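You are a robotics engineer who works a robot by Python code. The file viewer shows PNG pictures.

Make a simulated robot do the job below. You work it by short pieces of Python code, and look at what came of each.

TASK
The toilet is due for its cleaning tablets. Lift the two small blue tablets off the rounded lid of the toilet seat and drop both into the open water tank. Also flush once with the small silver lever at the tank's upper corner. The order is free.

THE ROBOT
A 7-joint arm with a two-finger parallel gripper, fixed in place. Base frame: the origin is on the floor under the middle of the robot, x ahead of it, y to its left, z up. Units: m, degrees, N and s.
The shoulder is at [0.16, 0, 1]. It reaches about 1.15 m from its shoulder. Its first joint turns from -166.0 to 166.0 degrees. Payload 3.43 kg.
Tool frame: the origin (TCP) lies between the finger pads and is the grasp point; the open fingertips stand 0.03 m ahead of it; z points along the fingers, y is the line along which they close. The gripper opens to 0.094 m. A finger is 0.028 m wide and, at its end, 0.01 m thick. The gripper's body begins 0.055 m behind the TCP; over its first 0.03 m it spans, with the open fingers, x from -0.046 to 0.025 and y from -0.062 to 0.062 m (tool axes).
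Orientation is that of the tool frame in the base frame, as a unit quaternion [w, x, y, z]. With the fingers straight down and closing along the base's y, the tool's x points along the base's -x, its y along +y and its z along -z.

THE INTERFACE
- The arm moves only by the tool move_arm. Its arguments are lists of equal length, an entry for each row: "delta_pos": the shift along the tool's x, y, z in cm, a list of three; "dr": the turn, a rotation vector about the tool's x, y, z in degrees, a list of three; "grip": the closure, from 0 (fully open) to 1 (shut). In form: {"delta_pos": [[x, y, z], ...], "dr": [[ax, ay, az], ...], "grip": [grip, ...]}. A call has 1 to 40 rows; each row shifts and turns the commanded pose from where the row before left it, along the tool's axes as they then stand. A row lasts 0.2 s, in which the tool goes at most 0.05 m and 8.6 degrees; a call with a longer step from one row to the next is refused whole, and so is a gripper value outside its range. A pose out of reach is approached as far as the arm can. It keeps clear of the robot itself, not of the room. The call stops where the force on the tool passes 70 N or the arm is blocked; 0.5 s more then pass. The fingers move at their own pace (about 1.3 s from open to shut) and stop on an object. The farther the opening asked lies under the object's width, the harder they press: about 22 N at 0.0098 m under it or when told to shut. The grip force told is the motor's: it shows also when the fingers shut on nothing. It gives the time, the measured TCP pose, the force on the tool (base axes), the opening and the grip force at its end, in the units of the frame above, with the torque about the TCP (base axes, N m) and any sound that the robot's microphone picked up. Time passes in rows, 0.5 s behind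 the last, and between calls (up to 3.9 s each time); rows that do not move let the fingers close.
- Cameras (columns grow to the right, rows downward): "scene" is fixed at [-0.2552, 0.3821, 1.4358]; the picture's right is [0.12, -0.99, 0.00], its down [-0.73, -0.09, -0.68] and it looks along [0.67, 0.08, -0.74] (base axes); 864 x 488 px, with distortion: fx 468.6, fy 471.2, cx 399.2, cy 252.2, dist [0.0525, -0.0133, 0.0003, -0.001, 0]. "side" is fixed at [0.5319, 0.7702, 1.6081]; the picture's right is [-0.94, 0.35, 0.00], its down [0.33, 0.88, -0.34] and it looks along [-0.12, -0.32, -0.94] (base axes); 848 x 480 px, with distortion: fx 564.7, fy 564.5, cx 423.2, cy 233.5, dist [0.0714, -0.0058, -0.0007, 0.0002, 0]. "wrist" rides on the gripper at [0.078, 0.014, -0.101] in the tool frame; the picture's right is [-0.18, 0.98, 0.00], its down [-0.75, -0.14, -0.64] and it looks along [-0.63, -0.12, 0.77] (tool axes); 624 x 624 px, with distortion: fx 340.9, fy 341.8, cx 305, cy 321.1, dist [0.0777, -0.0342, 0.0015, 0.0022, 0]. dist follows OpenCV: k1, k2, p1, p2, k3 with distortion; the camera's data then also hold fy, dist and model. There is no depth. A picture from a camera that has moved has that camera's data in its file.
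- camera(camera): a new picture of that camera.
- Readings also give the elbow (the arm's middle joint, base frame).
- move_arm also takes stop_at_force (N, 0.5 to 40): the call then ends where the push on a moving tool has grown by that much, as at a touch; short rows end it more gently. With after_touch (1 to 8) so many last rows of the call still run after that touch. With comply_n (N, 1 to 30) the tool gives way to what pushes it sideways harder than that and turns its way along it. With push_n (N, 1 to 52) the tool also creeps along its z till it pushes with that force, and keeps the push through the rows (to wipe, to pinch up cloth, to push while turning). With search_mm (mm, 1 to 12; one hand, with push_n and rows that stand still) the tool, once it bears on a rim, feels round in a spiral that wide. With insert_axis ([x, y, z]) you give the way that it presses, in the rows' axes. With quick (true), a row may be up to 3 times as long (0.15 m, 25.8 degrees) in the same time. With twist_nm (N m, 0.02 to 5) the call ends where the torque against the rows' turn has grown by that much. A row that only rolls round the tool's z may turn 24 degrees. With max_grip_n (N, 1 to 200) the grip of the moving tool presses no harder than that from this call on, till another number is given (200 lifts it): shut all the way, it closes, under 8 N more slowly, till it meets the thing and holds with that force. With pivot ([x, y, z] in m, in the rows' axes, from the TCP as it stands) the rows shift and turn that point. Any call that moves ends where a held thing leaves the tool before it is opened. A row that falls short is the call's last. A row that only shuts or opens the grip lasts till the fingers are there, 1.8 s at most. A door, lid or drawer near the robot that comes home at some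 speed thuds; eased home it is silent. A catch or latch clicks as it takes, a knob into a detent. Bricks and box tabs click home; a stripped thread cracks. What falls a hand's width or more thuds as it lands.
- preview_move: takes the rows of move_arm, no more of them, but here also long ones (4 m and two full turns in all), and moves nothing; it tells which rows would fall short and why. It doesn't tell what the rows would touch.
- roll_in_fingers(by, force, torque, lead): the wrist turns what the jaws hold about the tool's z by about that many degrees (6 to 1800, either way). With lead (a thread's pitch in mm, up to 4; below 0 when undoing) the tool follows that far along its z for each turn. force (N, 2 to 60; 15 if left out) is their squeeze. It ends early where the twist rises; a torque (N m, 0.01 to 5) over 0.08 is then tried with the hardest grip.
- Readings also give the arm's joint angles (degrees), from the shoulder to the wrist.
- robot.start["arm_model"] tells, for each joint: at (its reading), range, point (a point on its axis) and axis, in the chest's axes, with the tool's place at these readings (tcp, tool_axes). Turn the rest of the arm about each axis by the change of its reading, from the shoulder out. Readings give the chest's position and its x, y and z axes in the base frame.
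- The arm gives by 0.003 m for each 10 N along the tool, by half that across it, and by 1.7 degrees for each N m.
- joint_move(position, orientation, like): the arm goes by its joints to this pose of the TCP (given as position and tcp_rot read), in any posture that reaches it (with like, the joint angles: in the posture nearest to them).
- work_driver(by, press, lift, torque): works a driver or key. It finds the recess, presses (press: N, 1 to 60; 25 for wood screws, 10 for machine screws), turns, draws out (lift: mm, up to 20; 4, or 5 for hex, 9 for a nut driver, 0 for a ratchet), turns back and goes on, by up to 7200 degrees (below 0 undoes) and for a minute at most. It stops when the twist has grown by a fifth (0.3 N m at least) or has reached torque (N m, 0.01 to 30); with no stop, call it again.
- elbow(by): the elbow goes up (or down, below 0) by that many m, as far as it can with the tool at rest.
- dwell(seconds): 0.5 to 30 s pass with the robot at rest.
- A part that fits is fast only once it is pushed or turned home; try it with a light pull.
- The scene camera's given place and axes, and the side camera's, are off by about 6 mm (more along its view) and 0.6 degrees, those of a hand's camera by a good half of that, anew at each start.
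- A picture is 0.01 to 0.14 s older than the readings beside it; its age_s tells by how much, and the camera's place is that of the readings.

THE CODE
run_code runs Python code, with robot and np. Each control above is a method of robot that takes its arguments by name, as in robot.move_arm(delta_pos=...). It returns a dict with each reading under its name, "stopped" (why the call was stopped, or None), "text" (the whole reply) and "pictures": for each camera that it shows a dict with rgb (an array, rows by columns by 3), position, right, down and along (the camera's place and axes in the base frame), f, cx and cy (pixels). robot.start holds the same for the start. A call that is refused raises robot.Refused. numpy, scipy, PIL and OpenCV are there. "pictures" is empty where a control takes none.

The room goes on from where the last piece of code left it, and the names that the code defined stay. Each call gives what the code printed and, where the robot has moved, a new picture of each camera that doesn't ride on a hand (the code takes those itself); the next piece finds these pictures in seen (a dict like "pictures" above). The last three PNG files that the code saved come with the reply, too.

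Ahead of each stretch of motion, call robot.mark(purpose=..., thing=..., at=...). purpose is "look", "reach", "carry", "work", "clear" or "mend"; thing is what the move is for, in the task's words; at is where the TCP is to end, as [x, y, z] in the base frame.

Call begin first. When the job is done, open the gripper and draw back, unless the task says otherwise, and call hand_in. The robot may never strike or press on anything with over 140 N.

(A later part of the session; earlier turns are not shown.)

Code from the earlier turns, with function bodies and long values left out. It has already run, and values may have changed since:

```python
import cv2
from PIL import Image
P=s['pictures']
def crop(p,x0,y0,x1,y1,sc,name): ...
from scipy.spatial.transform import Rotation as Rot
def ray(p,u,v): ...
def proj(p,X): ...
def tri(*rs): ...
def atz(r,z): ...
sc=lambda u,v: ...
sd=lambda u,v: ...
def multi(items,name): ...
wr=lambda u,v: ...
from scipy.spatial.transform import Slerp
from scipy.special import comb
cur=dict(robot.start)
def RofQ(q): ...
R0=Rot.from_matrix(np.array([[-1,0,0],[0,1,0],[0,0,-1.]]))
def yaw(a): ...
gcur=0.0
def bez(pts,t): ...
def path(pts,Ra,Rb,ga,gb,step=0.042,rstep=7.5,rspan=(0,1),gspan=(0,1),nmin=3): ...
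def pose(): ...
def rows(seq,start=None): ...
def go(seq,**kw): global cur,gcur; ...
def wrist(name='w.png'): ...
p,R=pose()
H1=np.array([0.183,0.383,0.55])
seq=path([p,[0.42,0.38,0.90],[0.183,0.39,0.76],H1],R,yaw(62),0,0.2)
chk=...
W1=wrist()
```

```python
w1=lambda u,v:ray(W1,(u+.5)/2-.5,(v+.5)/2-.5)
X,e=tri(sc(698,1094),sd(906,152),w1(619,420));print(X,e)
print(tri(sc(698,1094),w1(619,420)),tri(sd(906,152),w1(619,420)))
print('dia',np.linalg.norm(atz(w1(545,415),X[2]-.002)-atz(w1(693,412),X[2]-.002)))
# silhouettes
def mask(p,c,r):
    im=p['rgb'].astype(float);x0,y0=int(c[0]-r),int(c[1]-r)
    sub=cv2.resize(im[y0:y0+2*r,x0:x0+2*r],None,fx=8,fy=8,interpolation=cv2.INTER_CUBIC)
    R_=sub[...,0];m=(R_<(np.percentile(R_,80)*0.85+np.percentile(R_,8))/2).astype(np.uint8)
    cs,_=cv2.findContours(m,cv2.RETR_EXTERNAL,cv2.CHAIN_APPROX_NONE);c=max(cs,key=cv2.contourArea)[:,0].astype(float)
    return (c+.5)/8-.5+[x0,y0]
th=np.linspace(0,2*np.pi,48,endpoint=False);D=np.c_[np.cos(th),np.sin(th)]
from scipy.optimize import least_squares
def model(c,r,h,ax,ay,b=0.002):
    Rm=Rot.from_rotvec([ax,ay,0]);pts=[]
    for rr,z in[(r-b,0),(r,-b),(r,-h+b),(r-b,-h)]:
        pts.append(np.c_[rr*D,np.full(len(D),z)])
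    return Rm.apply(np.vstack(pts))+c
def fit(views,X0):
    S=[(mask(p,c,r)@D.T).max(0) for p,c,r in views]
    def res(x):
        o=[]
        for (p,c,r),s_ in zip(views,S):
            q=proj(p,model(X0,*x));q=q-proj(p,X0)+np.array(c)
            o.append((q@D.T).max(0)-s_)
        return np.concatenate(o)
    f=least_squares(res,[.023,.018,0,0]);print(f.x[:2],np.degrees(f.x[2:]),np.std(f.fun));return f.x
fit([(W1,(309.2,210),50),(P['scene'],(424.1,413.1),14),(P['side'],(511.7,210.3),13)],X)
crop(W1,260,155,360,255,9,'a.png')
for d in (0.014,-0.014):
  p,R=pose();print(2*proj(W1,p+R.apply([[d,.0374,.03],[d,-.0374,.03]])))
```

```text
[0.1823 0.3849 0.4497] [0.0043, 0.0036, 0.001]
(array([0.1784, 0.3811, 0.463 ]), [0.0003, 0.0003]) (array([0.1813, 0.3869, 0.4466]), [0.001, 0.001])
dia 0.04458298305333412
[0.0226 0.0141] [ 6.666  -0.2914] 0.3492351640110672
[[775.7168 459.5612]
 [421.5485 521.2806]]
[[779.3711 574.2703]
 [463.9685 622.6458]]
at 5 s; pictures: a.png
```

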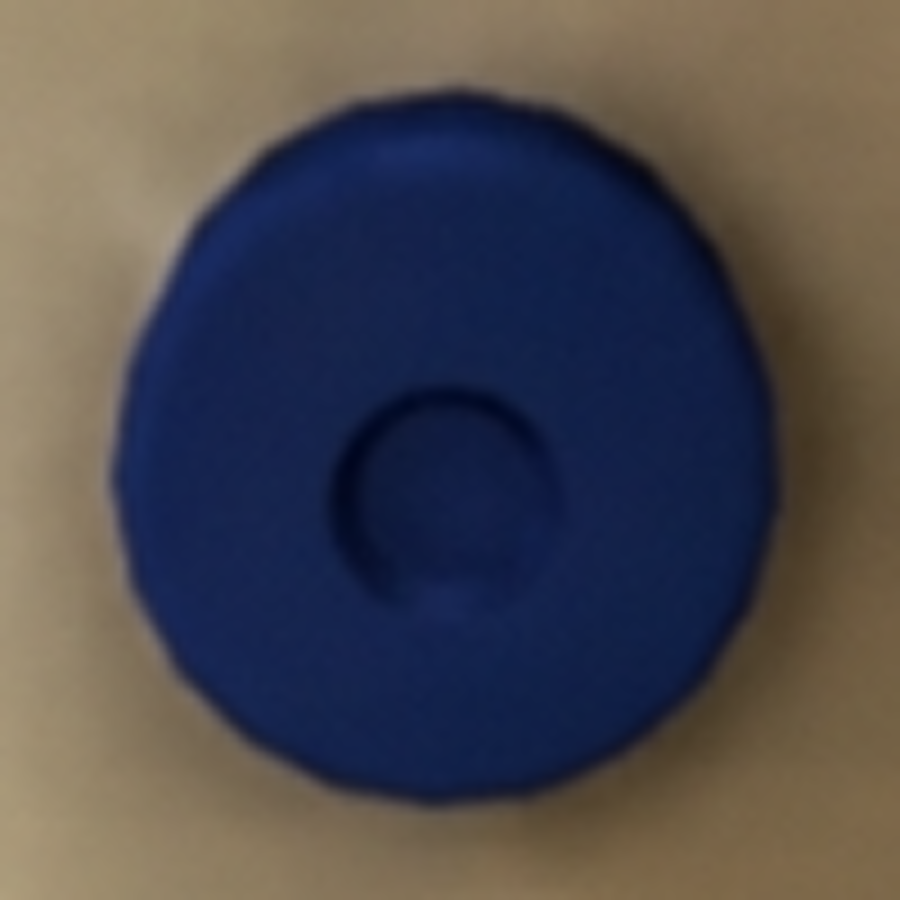

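```python
p,R=pose()
Rg=Rot.from_euler('x',4,degrees=True)*yaw(62)
T1=np.array([0.182,0.3853,0.449]);zt=Rg.apply([0,0,1])
G1=T1+zt*(0.011-0.03)
print(G1)
seq=path([p,G1-zt*0.04,G1],R,Rg,gcur,0.26,step=0.025)
print(len(seq),robot.preview_move(**rows(seq))['text'])
go(seq)
W2=wrist();print(2*proj(W2,T1))
```

```text
[0.182 0.384 0.468]
6 every row is in reach
clock: 6.4
position: [0.179, 0.3842, 0.4655]
tcp_rot: [0.018, -0.515, 0.857, 0.028]
contact_force: [-0.3, 0.1, -0.1]
moment: [0.0, 0.01, 0.02]
width: 0.071
finger_force: 0.1
joint angles: [-96.0, 74.0, -7.3, 127.7, -14.3, -26.2, 45.2]
elbow: [0.1134, 0.4879, 1.0955]
joints allow a turn about the tool's z of: [250.0, -90.0]
chest position: [0.167, 0.0008, 0.9984]
chest axes: [[1.0, -0.0001, -0.0065], [0.0001, 1.0, -0.0007], [0.0065, 0.0007, 1.0]]
stopped: None
[[597.5691 577.8459]]
at 6 s; pictures: scene, side, w.png
```

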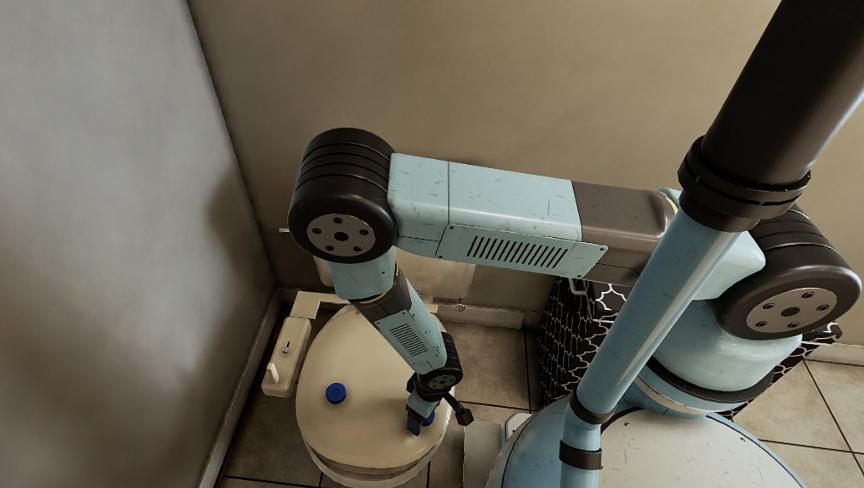

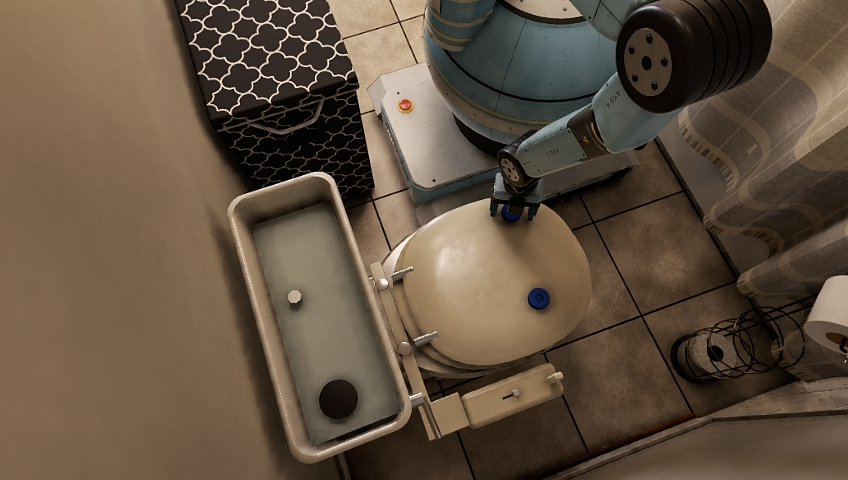

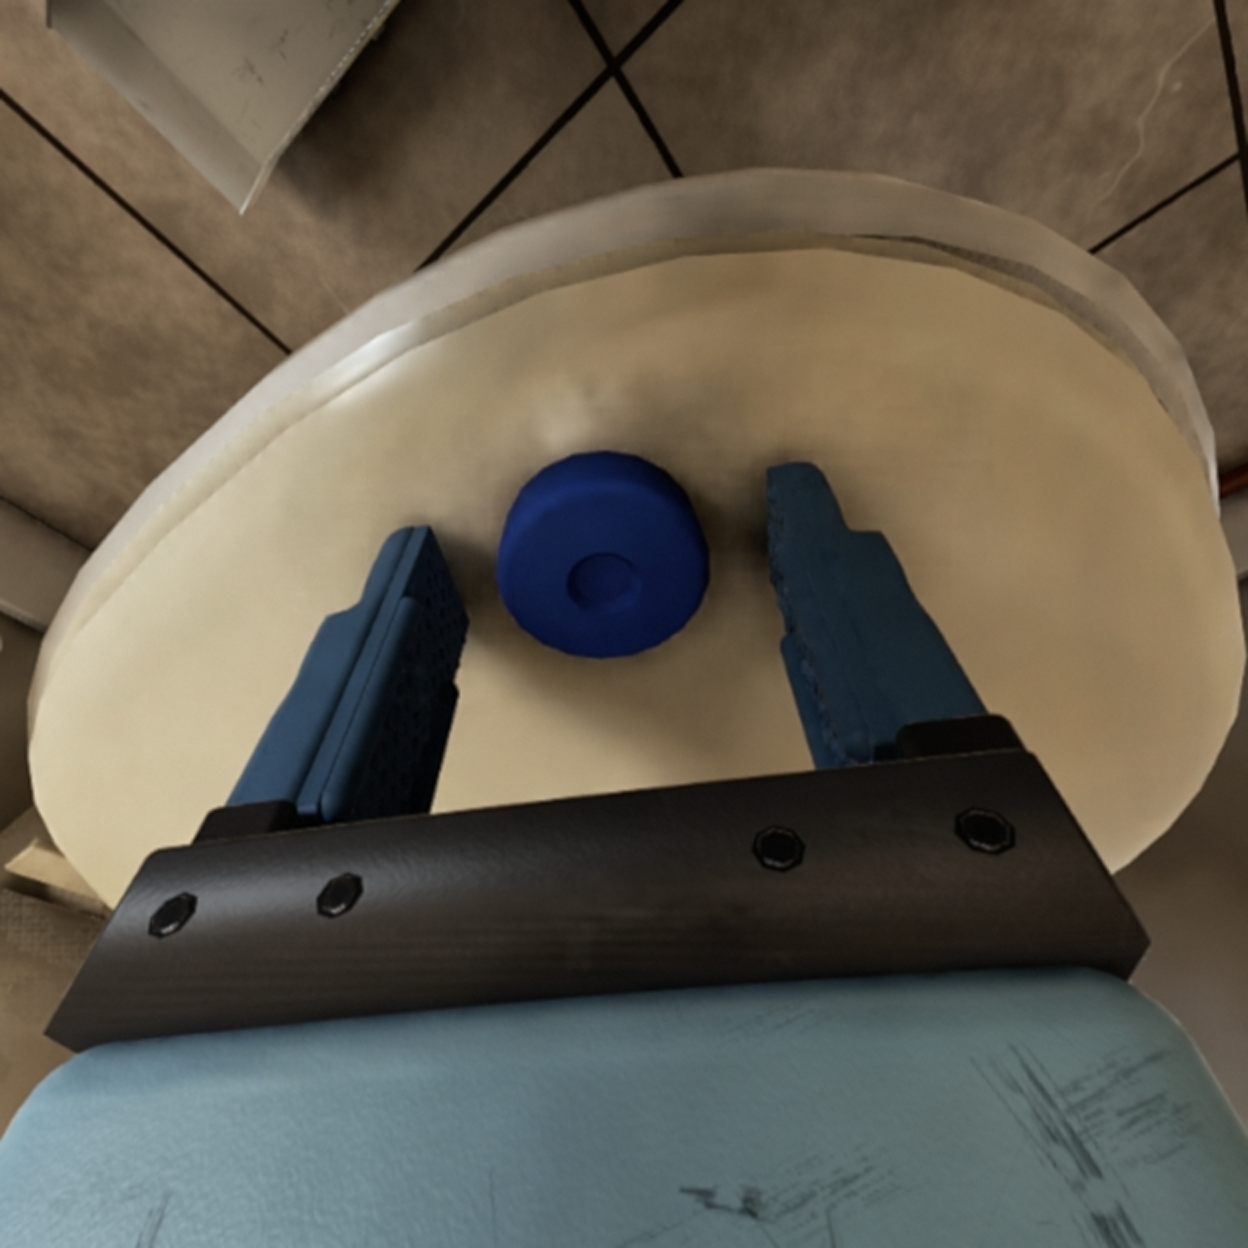

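```python
w2=lambda u,v:ray(W2,(u+.5)/2-.5,(v+.5)/2-.5)
X,e=tri(w1(619,420),w2(603,582));print(X,e)
p,R=pose();loc=R.inv().apply(X-p);print('in tool',loc)
fit([(W1,(309.2,210),50),(W2,(301.2,290.8),68),(P['scene'],(424.1,413.1),14),(P['side'],(511.7,210.3),13)],X)
cmd=[np.array([0.1807,0.3842,0.4664]),Rg]
def go(seq,**kw):
    global cur,gcur,cmd
    r=robot.move_arm(**rows(seq,tuple(cmd)),**kw);cur=r;gcur=seq[-1][2]
    cmd=[np.array(seq[-1][0],float),seq[-1][1]] if not r['stopped'] else list(pose())
    print(r['text']);print('stopped:',r['stopped'],'cmd',cmd[0]);return r
if loc[2]<0.021:
    go([(cmd[0],cmd[1],1.0)],max_grip_n=14)
    W3=wrist()
```

```text
[0.1805 0.3845 0.4522] [0.0002, 0.0002]
in tool [-0.0002 -0.0016  0.0132]
[0.0262 0.0052] [-8.7744 -4.971 ] 3.7417913136480907
clock: 8.1
position: [0.179, 0.3846, 0.4655]
tcp_rot: [0.017, -0.515, 0.856, 0.028]
contact_force: [-0.1, 1.3, 0.7]
mean force: [0.2, -0.03, -0.08]
moment: [0.03, 0.01, 0.03]
width: 0.0444
finger_force: 12.8
joint angles: [-95.8, 73.9, -7.2, 127.6, -14.4, -26.0, 45.2]
elbow: [0.1144, 0.4889, 1.097]
joints allow a turn about the tool's z of: [250.0, -90.0]
chest position: [0.167, 0.0008, 0.9984]
chest axes: [[1.0, 0.0, -0.0065], [0.0, 1.0, -0.0007], [0.0065, 0.0007, 1.0]]
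stopped: None cmd [0.1807 0.3842 0.4664]
at 8 s; pictures: scene, side, w.png
```

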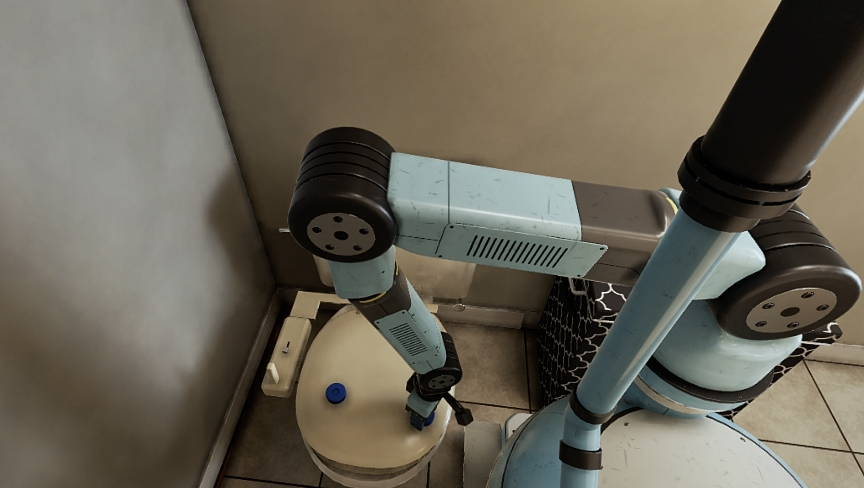

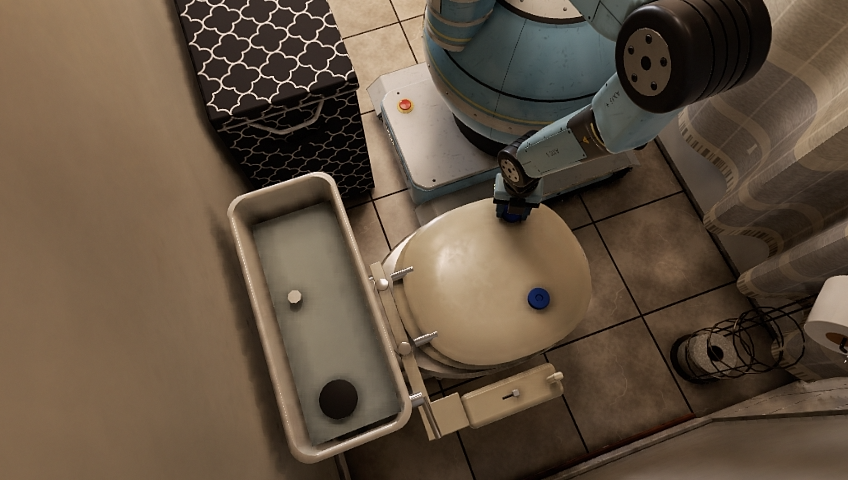

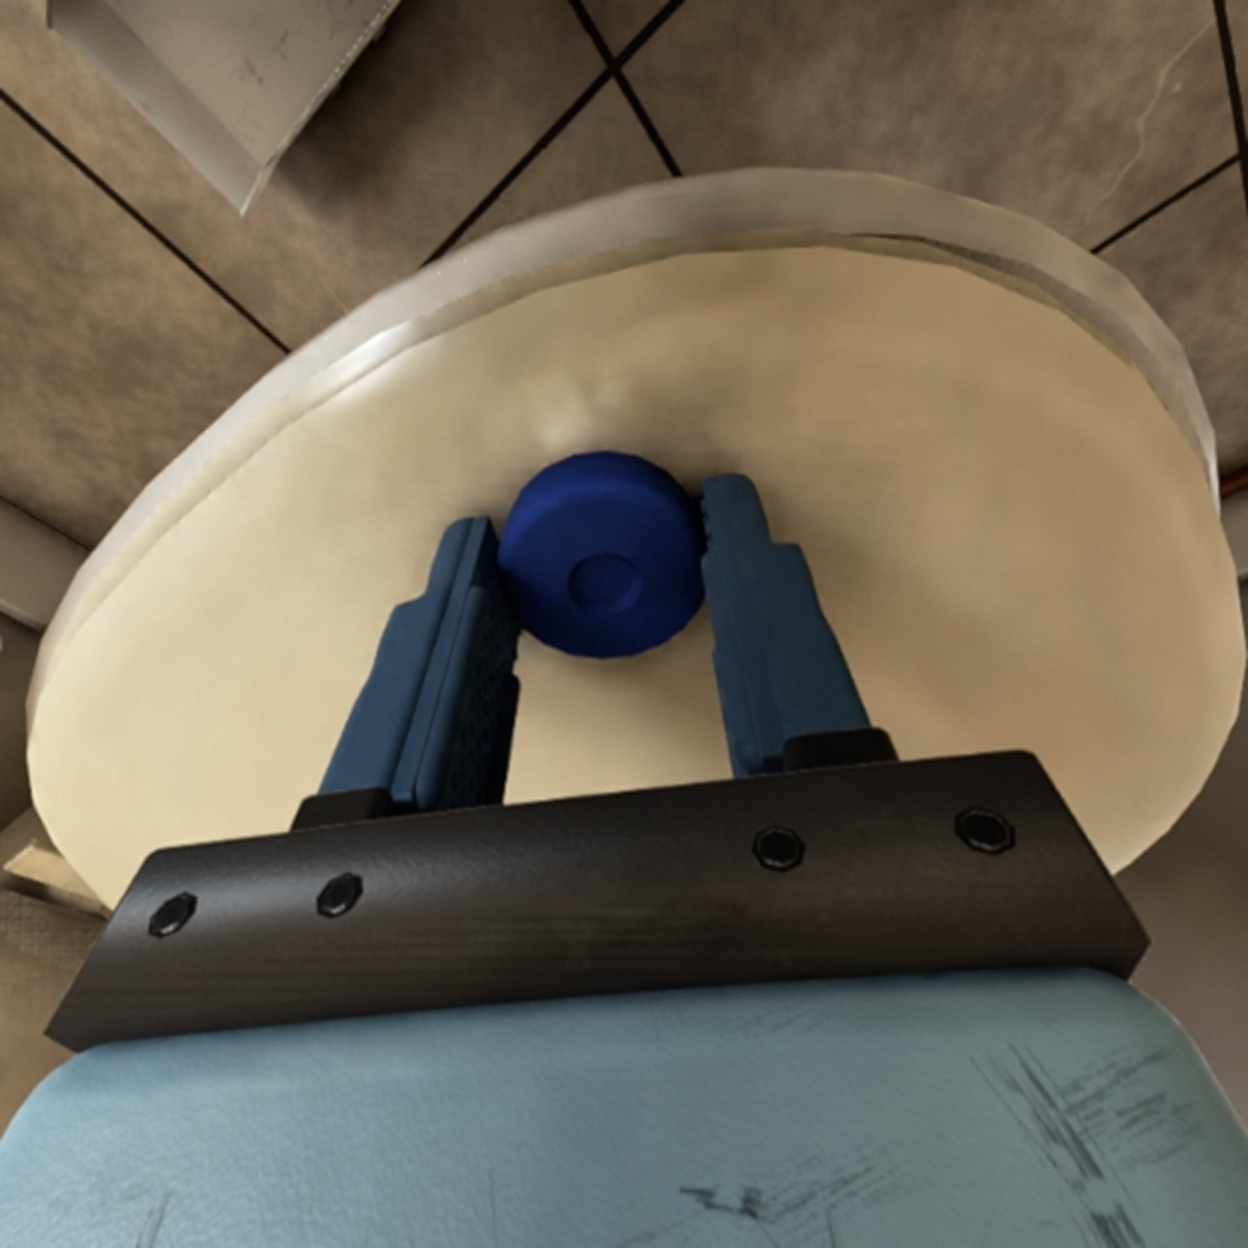

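```python
D1=np.array([0.615,0.385,0.675])
pts=[cmd[0],[0.181,0.39,0.70],[0.45,0.40,0.86],[0.625,0.385,0.88],D1]
C=bez(pts,np.linspace(0,1,300))
print('rim clearance',min(np.hypot(np.maximum(0,np.abs(C[:,0]-0.532)-0.035),C[:,2]-0.035-0.70)),C[:,2].max())
seq=path(pts,cmd[1],yaw(20),1,1,rspan=(0.05,0.9))
pv=robot.preview_move(**rows(seq,tuple(cmd)))['text'];print(len(seq),pv)
if pv.startswith('every'):
    robot.mark(purpose='carry',thing='first blue tablet into the open water tank',at=D1.tolist())
    go(seq);W4=wrist()
```

```text
rim clearance 0.04200940390818026 0.8109256663605404
20 every row is in reach
clock: 12.5
position: [0.6141, 0.3865, 0.6775]
tcp_rot: [0.001, -0.175, 0.985, 0.001]
contact_force: [0.2, 0.1, -0.3]
moment: [-0.02, 0.0, -0.01]
width: 0.0444
finger_force: 12.7
joint angles: [-35.8, 49.2, 6.7, 112.3, -17.7, 18.9, 36.9]
elbow: [0.4841, 0.241, 1.2921]
joints allow a turn about the tool's z of: [210.0, -250.0]
chest position: [0.1733, -0.0, 0.9975]
chest axes: [[0.9999, 0.0001, -0.0134], [-0.0001, 1.0, -0.0004], [0.0134, 0.0004, 0.9999]]
stopped: None cmd [0.615 0.385 0.675]
at 12 s; pictures: scene, side, w.png
```

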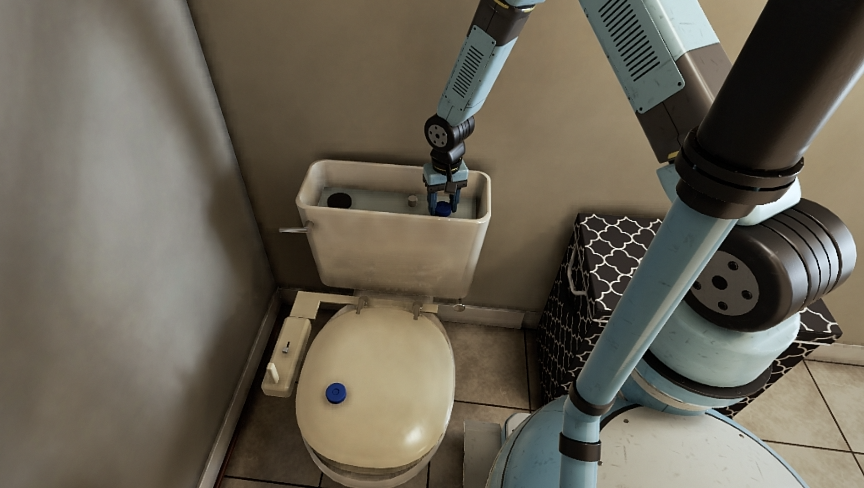

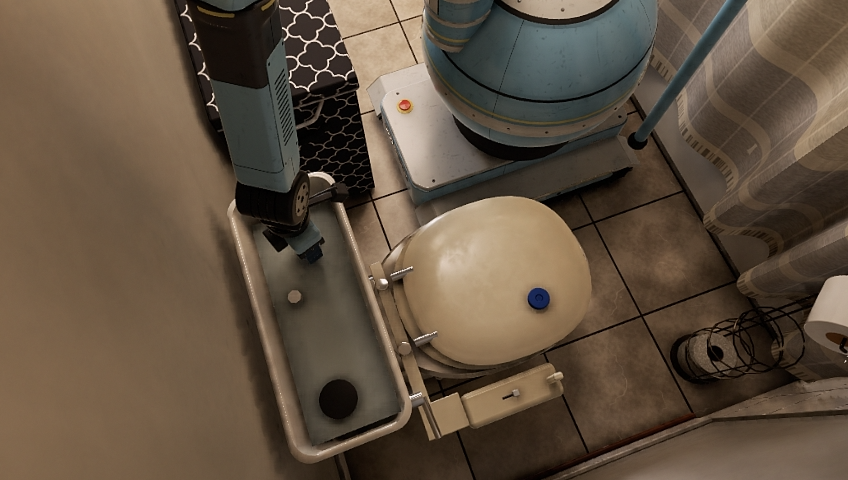

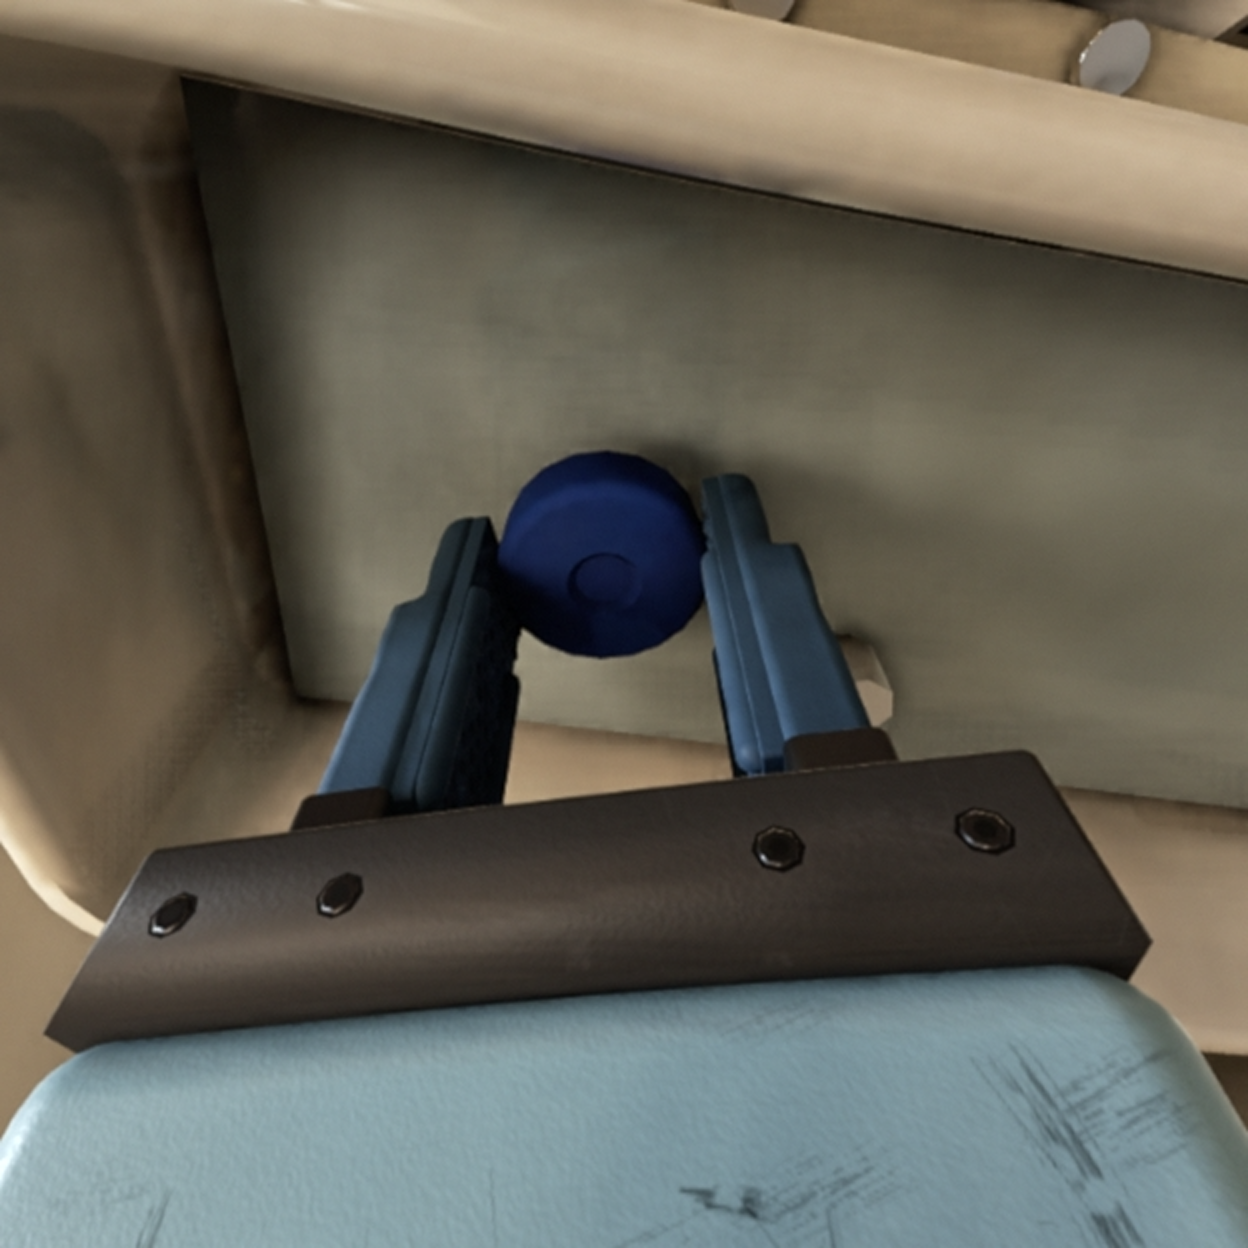

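```python
robot.mark(purpose='clear',thing='first blue tablet, let go in the tank',at=D1.tolist())
go([(cmd[0],cmd[1],0.24)]);W5=wrist()
X1=X.copy()
T2=np.array([0.209,0.5859,0.4506])+(X1-np.array([0.1828,0.3848,0.4497]));print(T2)
fit([(P['scene'],(335.3,391.1),14),(P['side'],(538.7,297.3),14)],T2)
fit([(P['scene'],(424.1,413.1),14),(P['side'],(511.7,210.3),13)],X1)
```

```text
clock: 13.2
position: [0.6142, 0.3868, 0.6776]
tcp_rot: [0.0, -0.175, 0.985, 0.001]
contact_force: [0.2, 0.8, 0.5]
mean force: [0.16, -0.15, -0.11]
moment: [-0.02, -0.02, 0.02]
width: 0.0714
finger_force: 0.0
joint angles: [-35.7, 49.2, 6.8, 112.2, -17.6, 18.9, 36.8]
elbow: [0.4855, 0.2406, 1.295]
joints allow a turn about the tool's z of: [210.0, -250.0]
chest position: [0.1732, -0.0, 0.9975]
chest axes: [[0.9999, 0.0001, -0.0133], [-0.0001, 1.0, -0.0005], [0.0133, 0.0005, 0.9999]]
heard: thud
stopped: None cmd [0.615 0.385 0.675]
[0.2067 0.5856 0.4531]
[0.0224 0.0173] [7.9818 3.038 ] 0.44899363622794924
[0.0223 0.0164] [ 3.7308 -2.5878] 0.18042569291596025
at 13 s; pictures: scene, side, w.png
```

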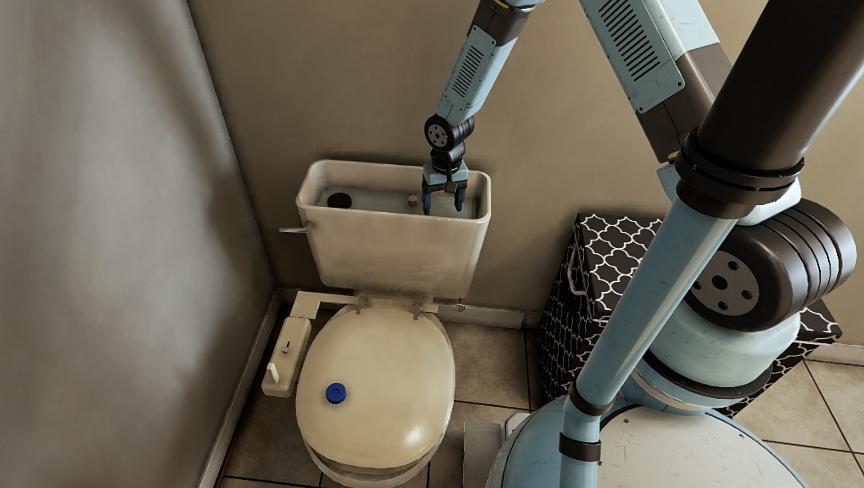

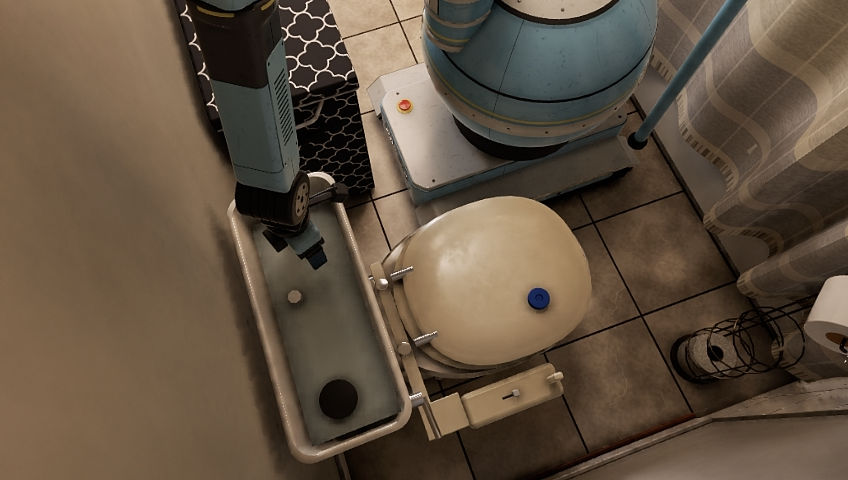

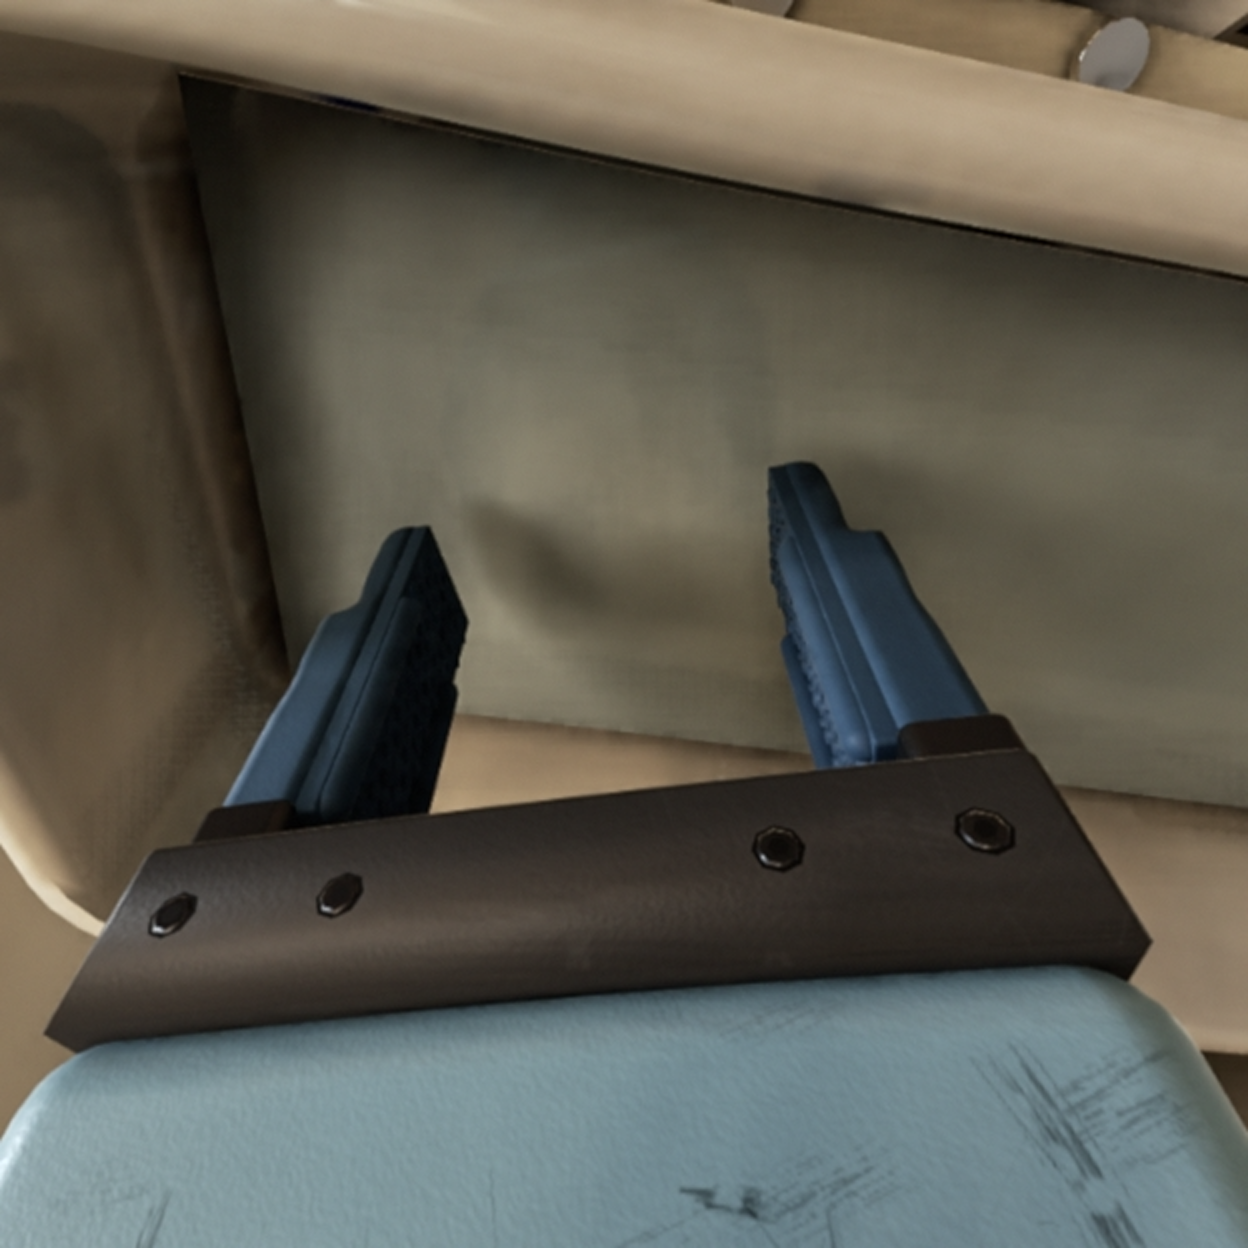

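```python
H2=np.array([T2[0],T2[1],0.525])
pts=[cmd[0],[0.625,0.385,0.88],[0.45,0.48,0.86],[T2[0],T2[1],0.74],H2]
C=bez(pts,np.linspace(0,1,300))
print('rim clearance',min(np.hypot(np.maximum(0,np.abs(C[:,0]-0.532)-0.045),C[:,2]-0.03-0.70)),C[:,2].max())
seq=path(pts,cmd[1],yaw(40),gcur,gcur,rspan=(0.15,0.9))
pv=robot.preview_move(**rows(seq,tuple(cmd)))['text'];print(len(seq),pv)
if pv.startswith('every'):
    robot.mark(purpose='reach',thing='second blue tablet',at=[float(T2[0]),float(T2[1]),0.469])
    go(seq);W6=wrist();print(2*proj(W6,T2))
```

```text
rim clearance 0.03397207372097883 0.8166636592453372
20 every row is in reach
clock: 17.8
position: [0.2061, 0.5863, 0.5253]
tcp_rot: [0.0, -0.345, 0.939, -0.002]
contact_force: [0.2, -0.7, -0.4]
moment: [-0.01, 0.02, 0.02]
width: 0.0714
finger_force: 0.1
joint angles: [-83.7, 66.3, 3.0, 104.3, -18.8, 10.1, 63.2]
elbow: [0.2101, 0.4685, 1.1602]
joints allow a turn about the tool's z of: [190.0, -280.0]
chest position: [0.1684, 0.0005, 0.9968]
chest axes: [[1.0, -0.0001, -0.0087], [0.0001, 1.0, -0.0007], [0.0087, 0.0007, 1.0]]
stopped: None cmd [0.2067 0.5856 0.525 ]
[[605.7063 459.8239]]
at 18 s; pictures: scene, side, w.png
```

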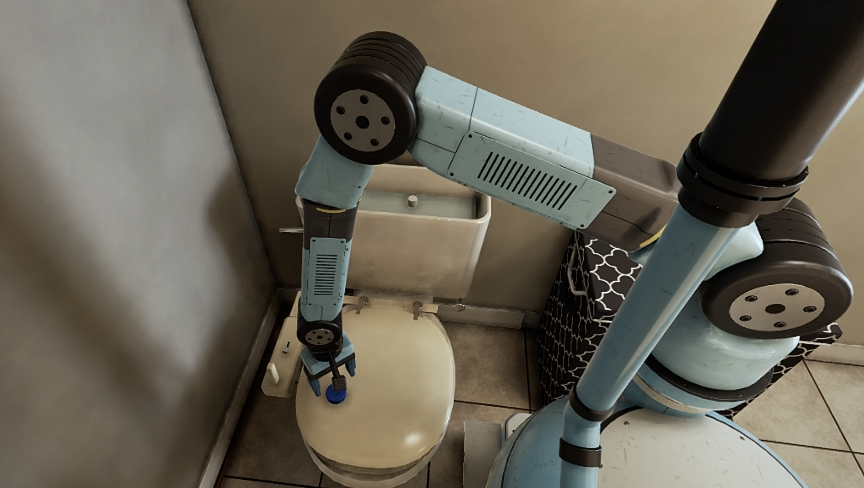

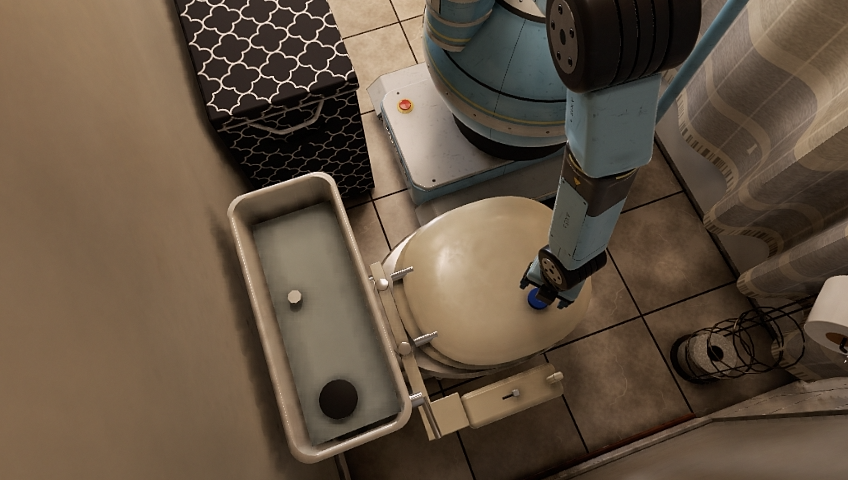

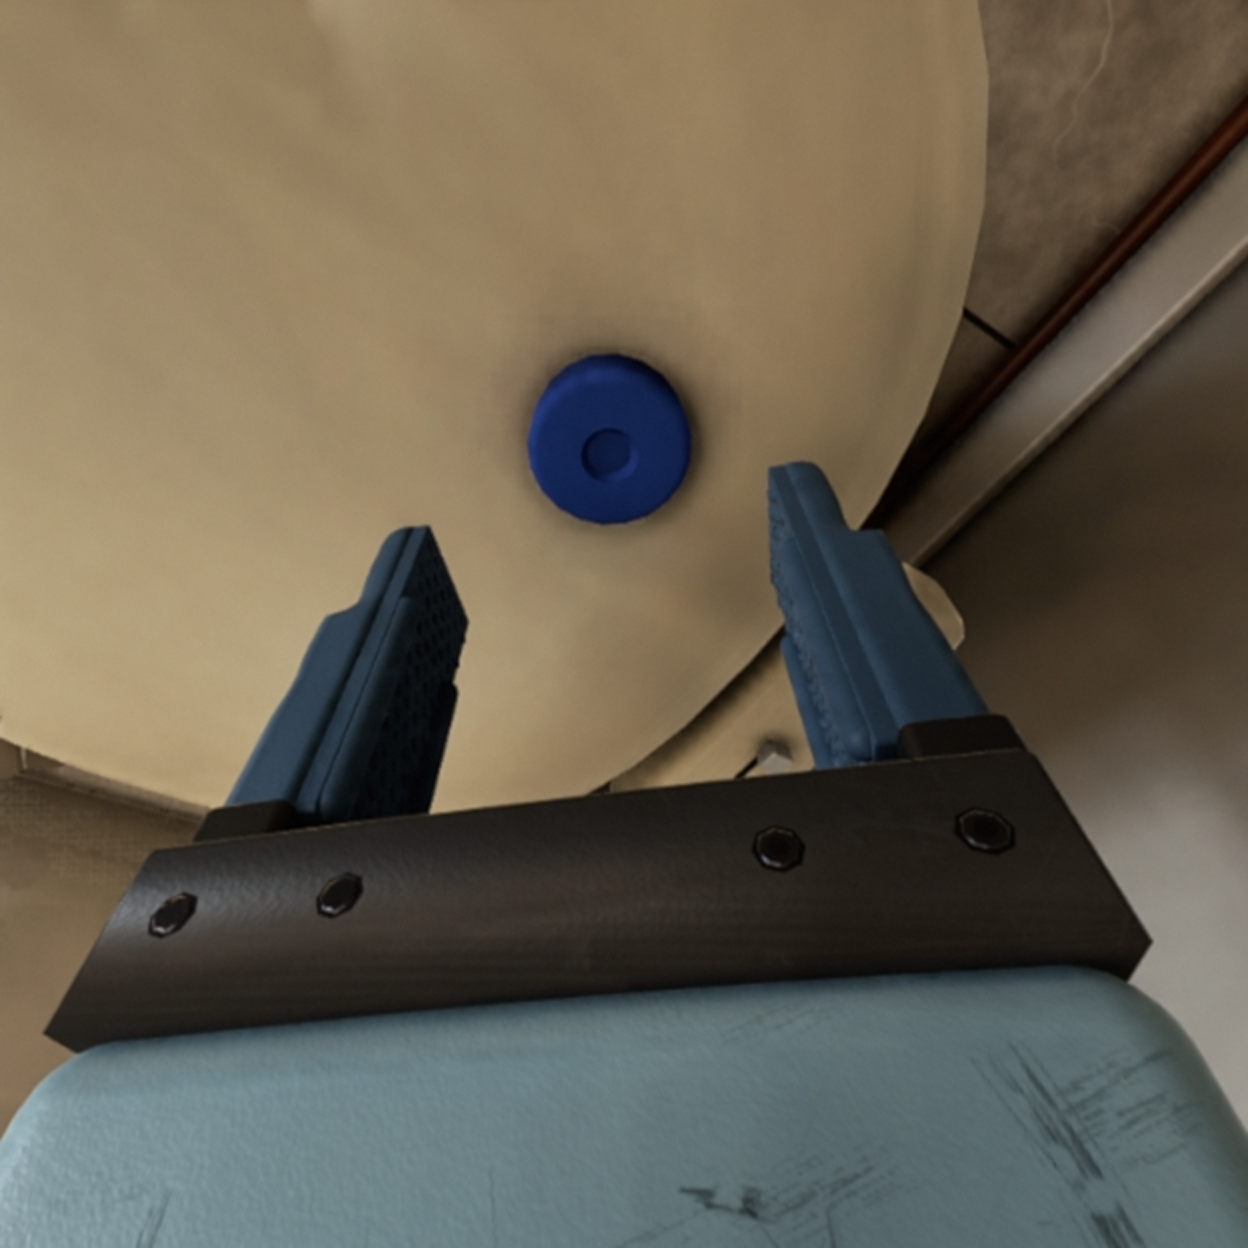

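```python
def maskb(p,c,r):
    im=p['rgb'].astype(float);x0,y0=int(c[0]-r),int(c[1]-r)
    sub=cv2.resize(im[y0:y0+2*r,x0:x0+2*r],None,fx=8,fy=8,interpolation=cv2.INTER_CUBIC)
    m=((sub[...,2]-sub[...,0])>0).astype(np.uint8)
    n,l=cv2.connectedComponents(m);m=(l==l[8*r,8*r]).astype(np.uint8)
    cs,_=cv2.findContours(m,cv2.RETR_EXTERNAL,cv2.CHAIN_APPROX_NONE);c=max(cs,key=cv2.contourArea)[:,0].astype(float)
    return (c+.5)/8-.5+[x0,y0]
mask=maskb
f1=fit([(W1,(309.2,210),55),(W2,(301.2,290.8),72)],X1)
w6=lambda u,v:ray(W6,(u+.5)/2-.5,(v+.5)/2-.5)
S=(maskb(W6,(304,227),60)@D.T).max(0)
f=least_squares(lambda x:(proj(W6,model(atz(w6(609,455),x[0]),f1[0],f1[1],x[1],x[2]))@D.T).max(0)-S,[.453,0,0])
print(atz(w6(609,455),f.x[0]),np.degrees(f.x[1:]),f.fun.std())
```

```text
[0.022  0.0155] [ 3.8038 -3.5621] 0.4415661124628163
[0.205  0.5855 0.4533] [-0.6806 -2.9787] 0.5380452891049851
at 18 s; pictures: none, as the robot has not moved
```

```python
T2=atz(w6(609,455),f.x[0])
Rg=Rot.from_rotvec([-1,-2.5,0],degrees=True)*yaw(40);zt=Rg.apply([0,0,1])
G2=T2-zt*0.016+np.array([0.0005,-0.0005,0])
seq=path([cmd[0],G2-zt*0.025,G2],cmd[1],Rg,gcur,gcur,step=0.022)
r=go(seq)
if not r['stopped'] and abs(r['contact_force'][2])<4:
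    go([(cmd[0],cmd[1],1.0)],max_grip_n=14)
W7=wrist()
```

```text
clock: 19.1
position: [0.2056, 0.5853, 0.4701]
tcp_rot: [0.019, -0.344, 0.939, -0.015]
contact_force: [0.1, 0.6, -0.6]
moment: [0.03, -0.04, 0.03]
width: 0.0714
finger_force: 0.0
joint angles: [-87.4, 72.4, -0.4, 100.0, -17.8, 8.8, 64.6]
elbow: [0.1808, 0.4887, 1.1095]
joints allow a turn about the tool's z of: [180.0, -280.0]
chest position: [0.1687, 0.0001, 0.9977]
chest axes: [[1.0, -0.0001, -0.008], [0.0001, 1.0, -0.0007], [0.008, 0.0007, 1.0]]
stopped: None cmd [0.2048 0.5853 0.4693]
clock: 20.8
position: [0.2045, 0.5851, 0.4689]
tcp_rot: [0.018, -0.344, 0.938, -0.016]
contact_force: [-0.5, -0.9, 0.8]
mean force: [-0.21, 0.02, 0.05]
moment: [0.02, 0.0, -0.03]
width: 0.0444
finger_force: 12.8
joint angles: [-87.5, 72.4, -0.4, 100.0, -17.7, 8.9, 64.6]
elbow: [0.1808, 0.4887, 1.1095]
joints allow a turn about the tool's z of: [180.0, -280.0]
chest position: [0.1688, 0.0001, 0.9977]
chest axes: [[1.0, 0.0, -0.008], [0.0, 1.0, -0.0007], [0.008, 0.0007, 1.0]]
stopped: None cmd [0.2048 0.5853 0.4693]
at 21 s; pictures: scene, side, w.png
```

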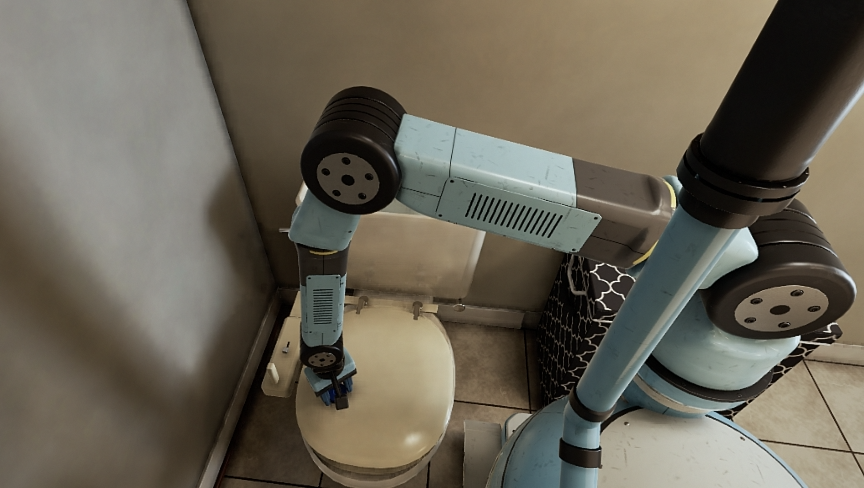

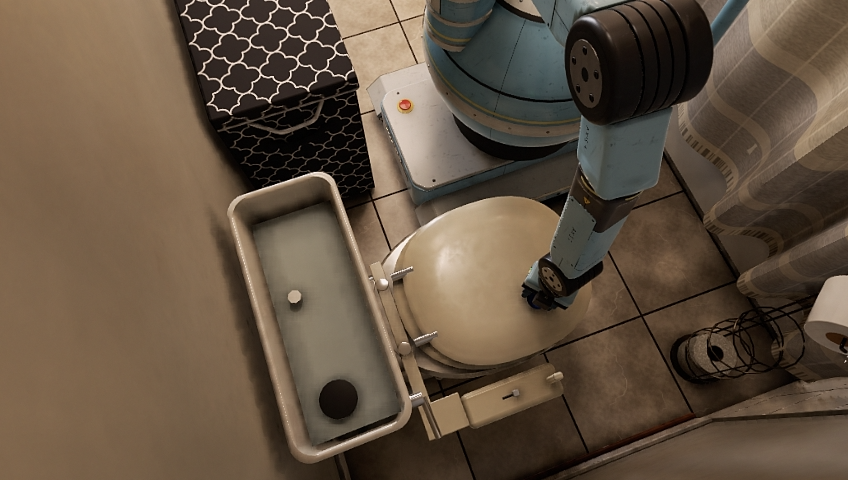

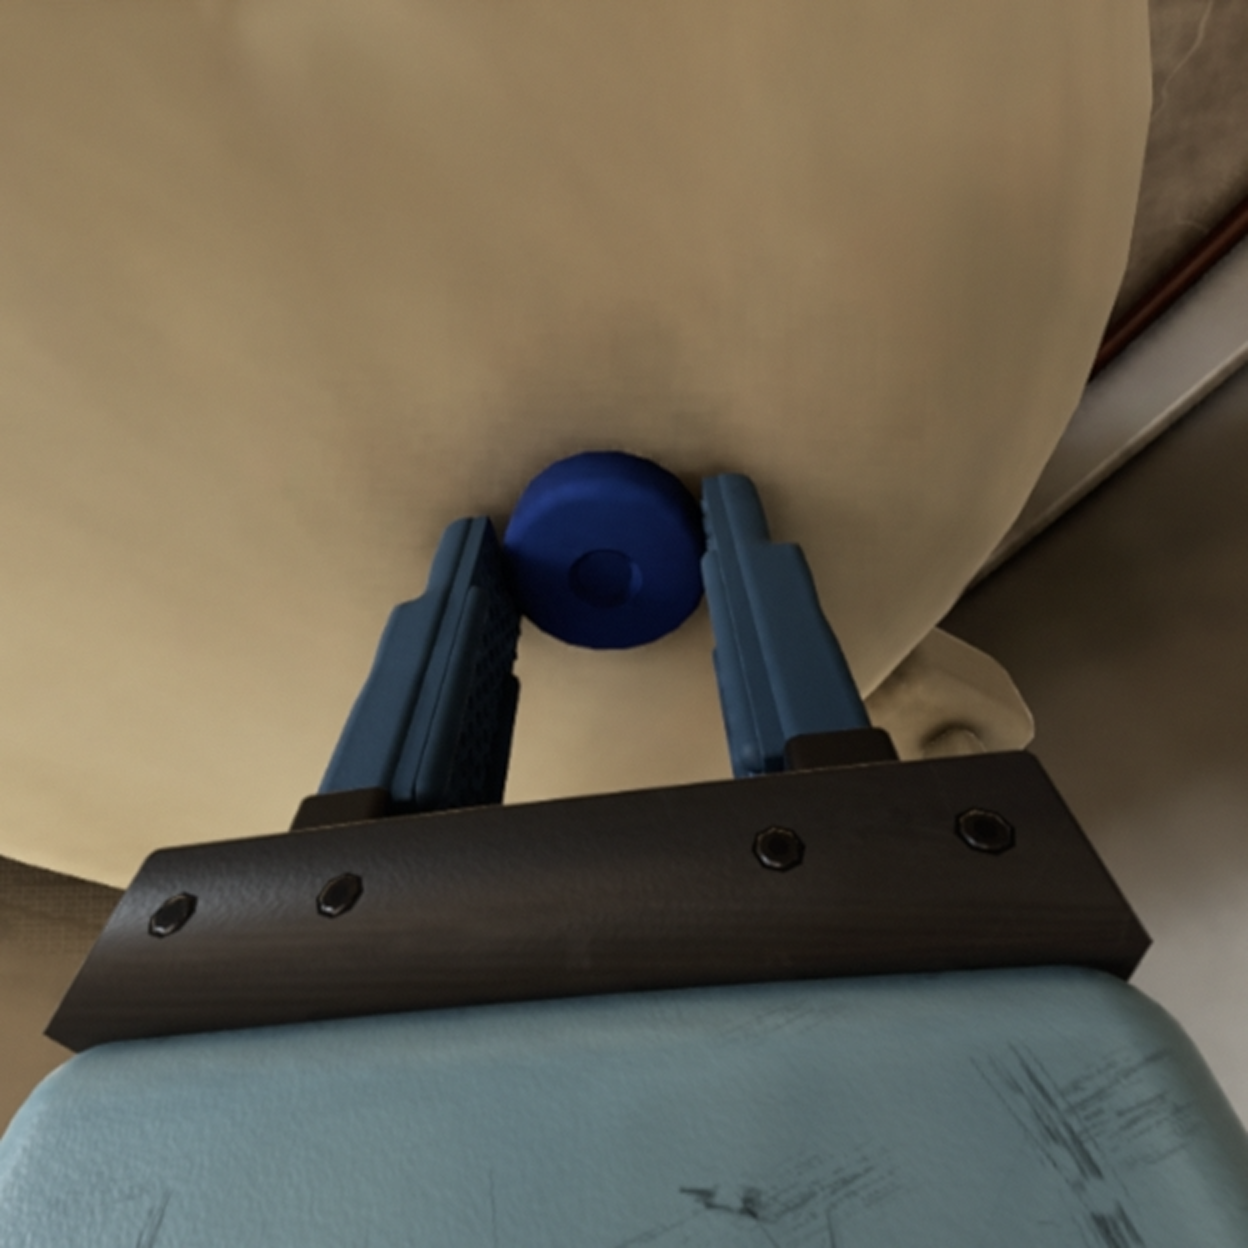

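```python
D2=np.array([0.613,0.548,0.677])
pts=[cmd[0],[0.205,0.585,0.70],[0.45,0.565,0.86],[0.623,0.548,0.88],D2]
seq=path(pts,cmd[1],yaw(15),1,1,rspan=(0.05,0.9))
pv=robot.preview_move(**rows(seq,tuple(cmd)))['text'];print(len(seq),pv)
if pv.startswith('every'):
    robot.mark(purpose='carry',thing='second blue tablet into the open water tank',at=D2.tolist())
    r=go(seq);W8=wrist('a.png')
    if not r['stopped'] and np.linalg.norm(np.array(r['position'])-D2)<0.008 and r['width']>0.04:
        robot.mark(purpose='clear',thing='second blue tablet, let go in the tank',at=D2.tolist())
        go([(cmd[0],cmd[1],0.28)]);W9=wrist()
```

```text
19 every row is in reach
clock: 25.1
position: [0.6124, 0.5502, 0.6779]
tcp_rot: [0.003, -0.13, 0.991, 0.0]
contact_force: [0.4, -0.3, -1.5]
moment: [-0.01, -0.01, -0.01]
width: 0.0444
finger_force: 12.3
joint angles: [-46.5, 55.8, 7.0, 92.9, -12.8, 31.4, 46.3]
elbow: [0.4567, 0.3189, 1.2463]
joints allow a turn about the tool's z of: [180.0, -250.0]
chest position: [0.1734, 0.0007, 0.9965]
chest axes: [[0.9999, 0.0001, -0.0132], [-0.0001, 1.0, -0.0005], [0.0132, 0.0005, 0.9999]]
stopped: None cmd [0.613 0.548 0.677]
clock: 25.8
position: [0.6124, 0.5505, 0.6777]
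tcp_rot: [0.002, -0.13, 0.991, 0.0]
contact_force: [0.2, 0.1, -1.1]
mean force: [0.07, 0.25, -0.26]
moment: [0.01, -0.01, 0.03]
width: 0.0674
finger_force: 0.0
joint angles: [-46.5, 55.9, 7.0, 92.8, -12.7, 31.5, 46.3]
elbow: [0.4585, 0.3203, 1.2451]
joints allow a turn about the tool's z of: [180.0, -250.0]
chest position: [0.1734, 0.0006, 0.9965]
chest axes: [[0.9999, 0.0001, -0.0132], [-0.0001, 1.0, -0.0005], [0.0132, 0.0005, 0.9999]]
heard: thud
stopped: None cmd [0.613 0.548 0.677]
at 26 s; pictures: scene, side, a.png, w.png
```

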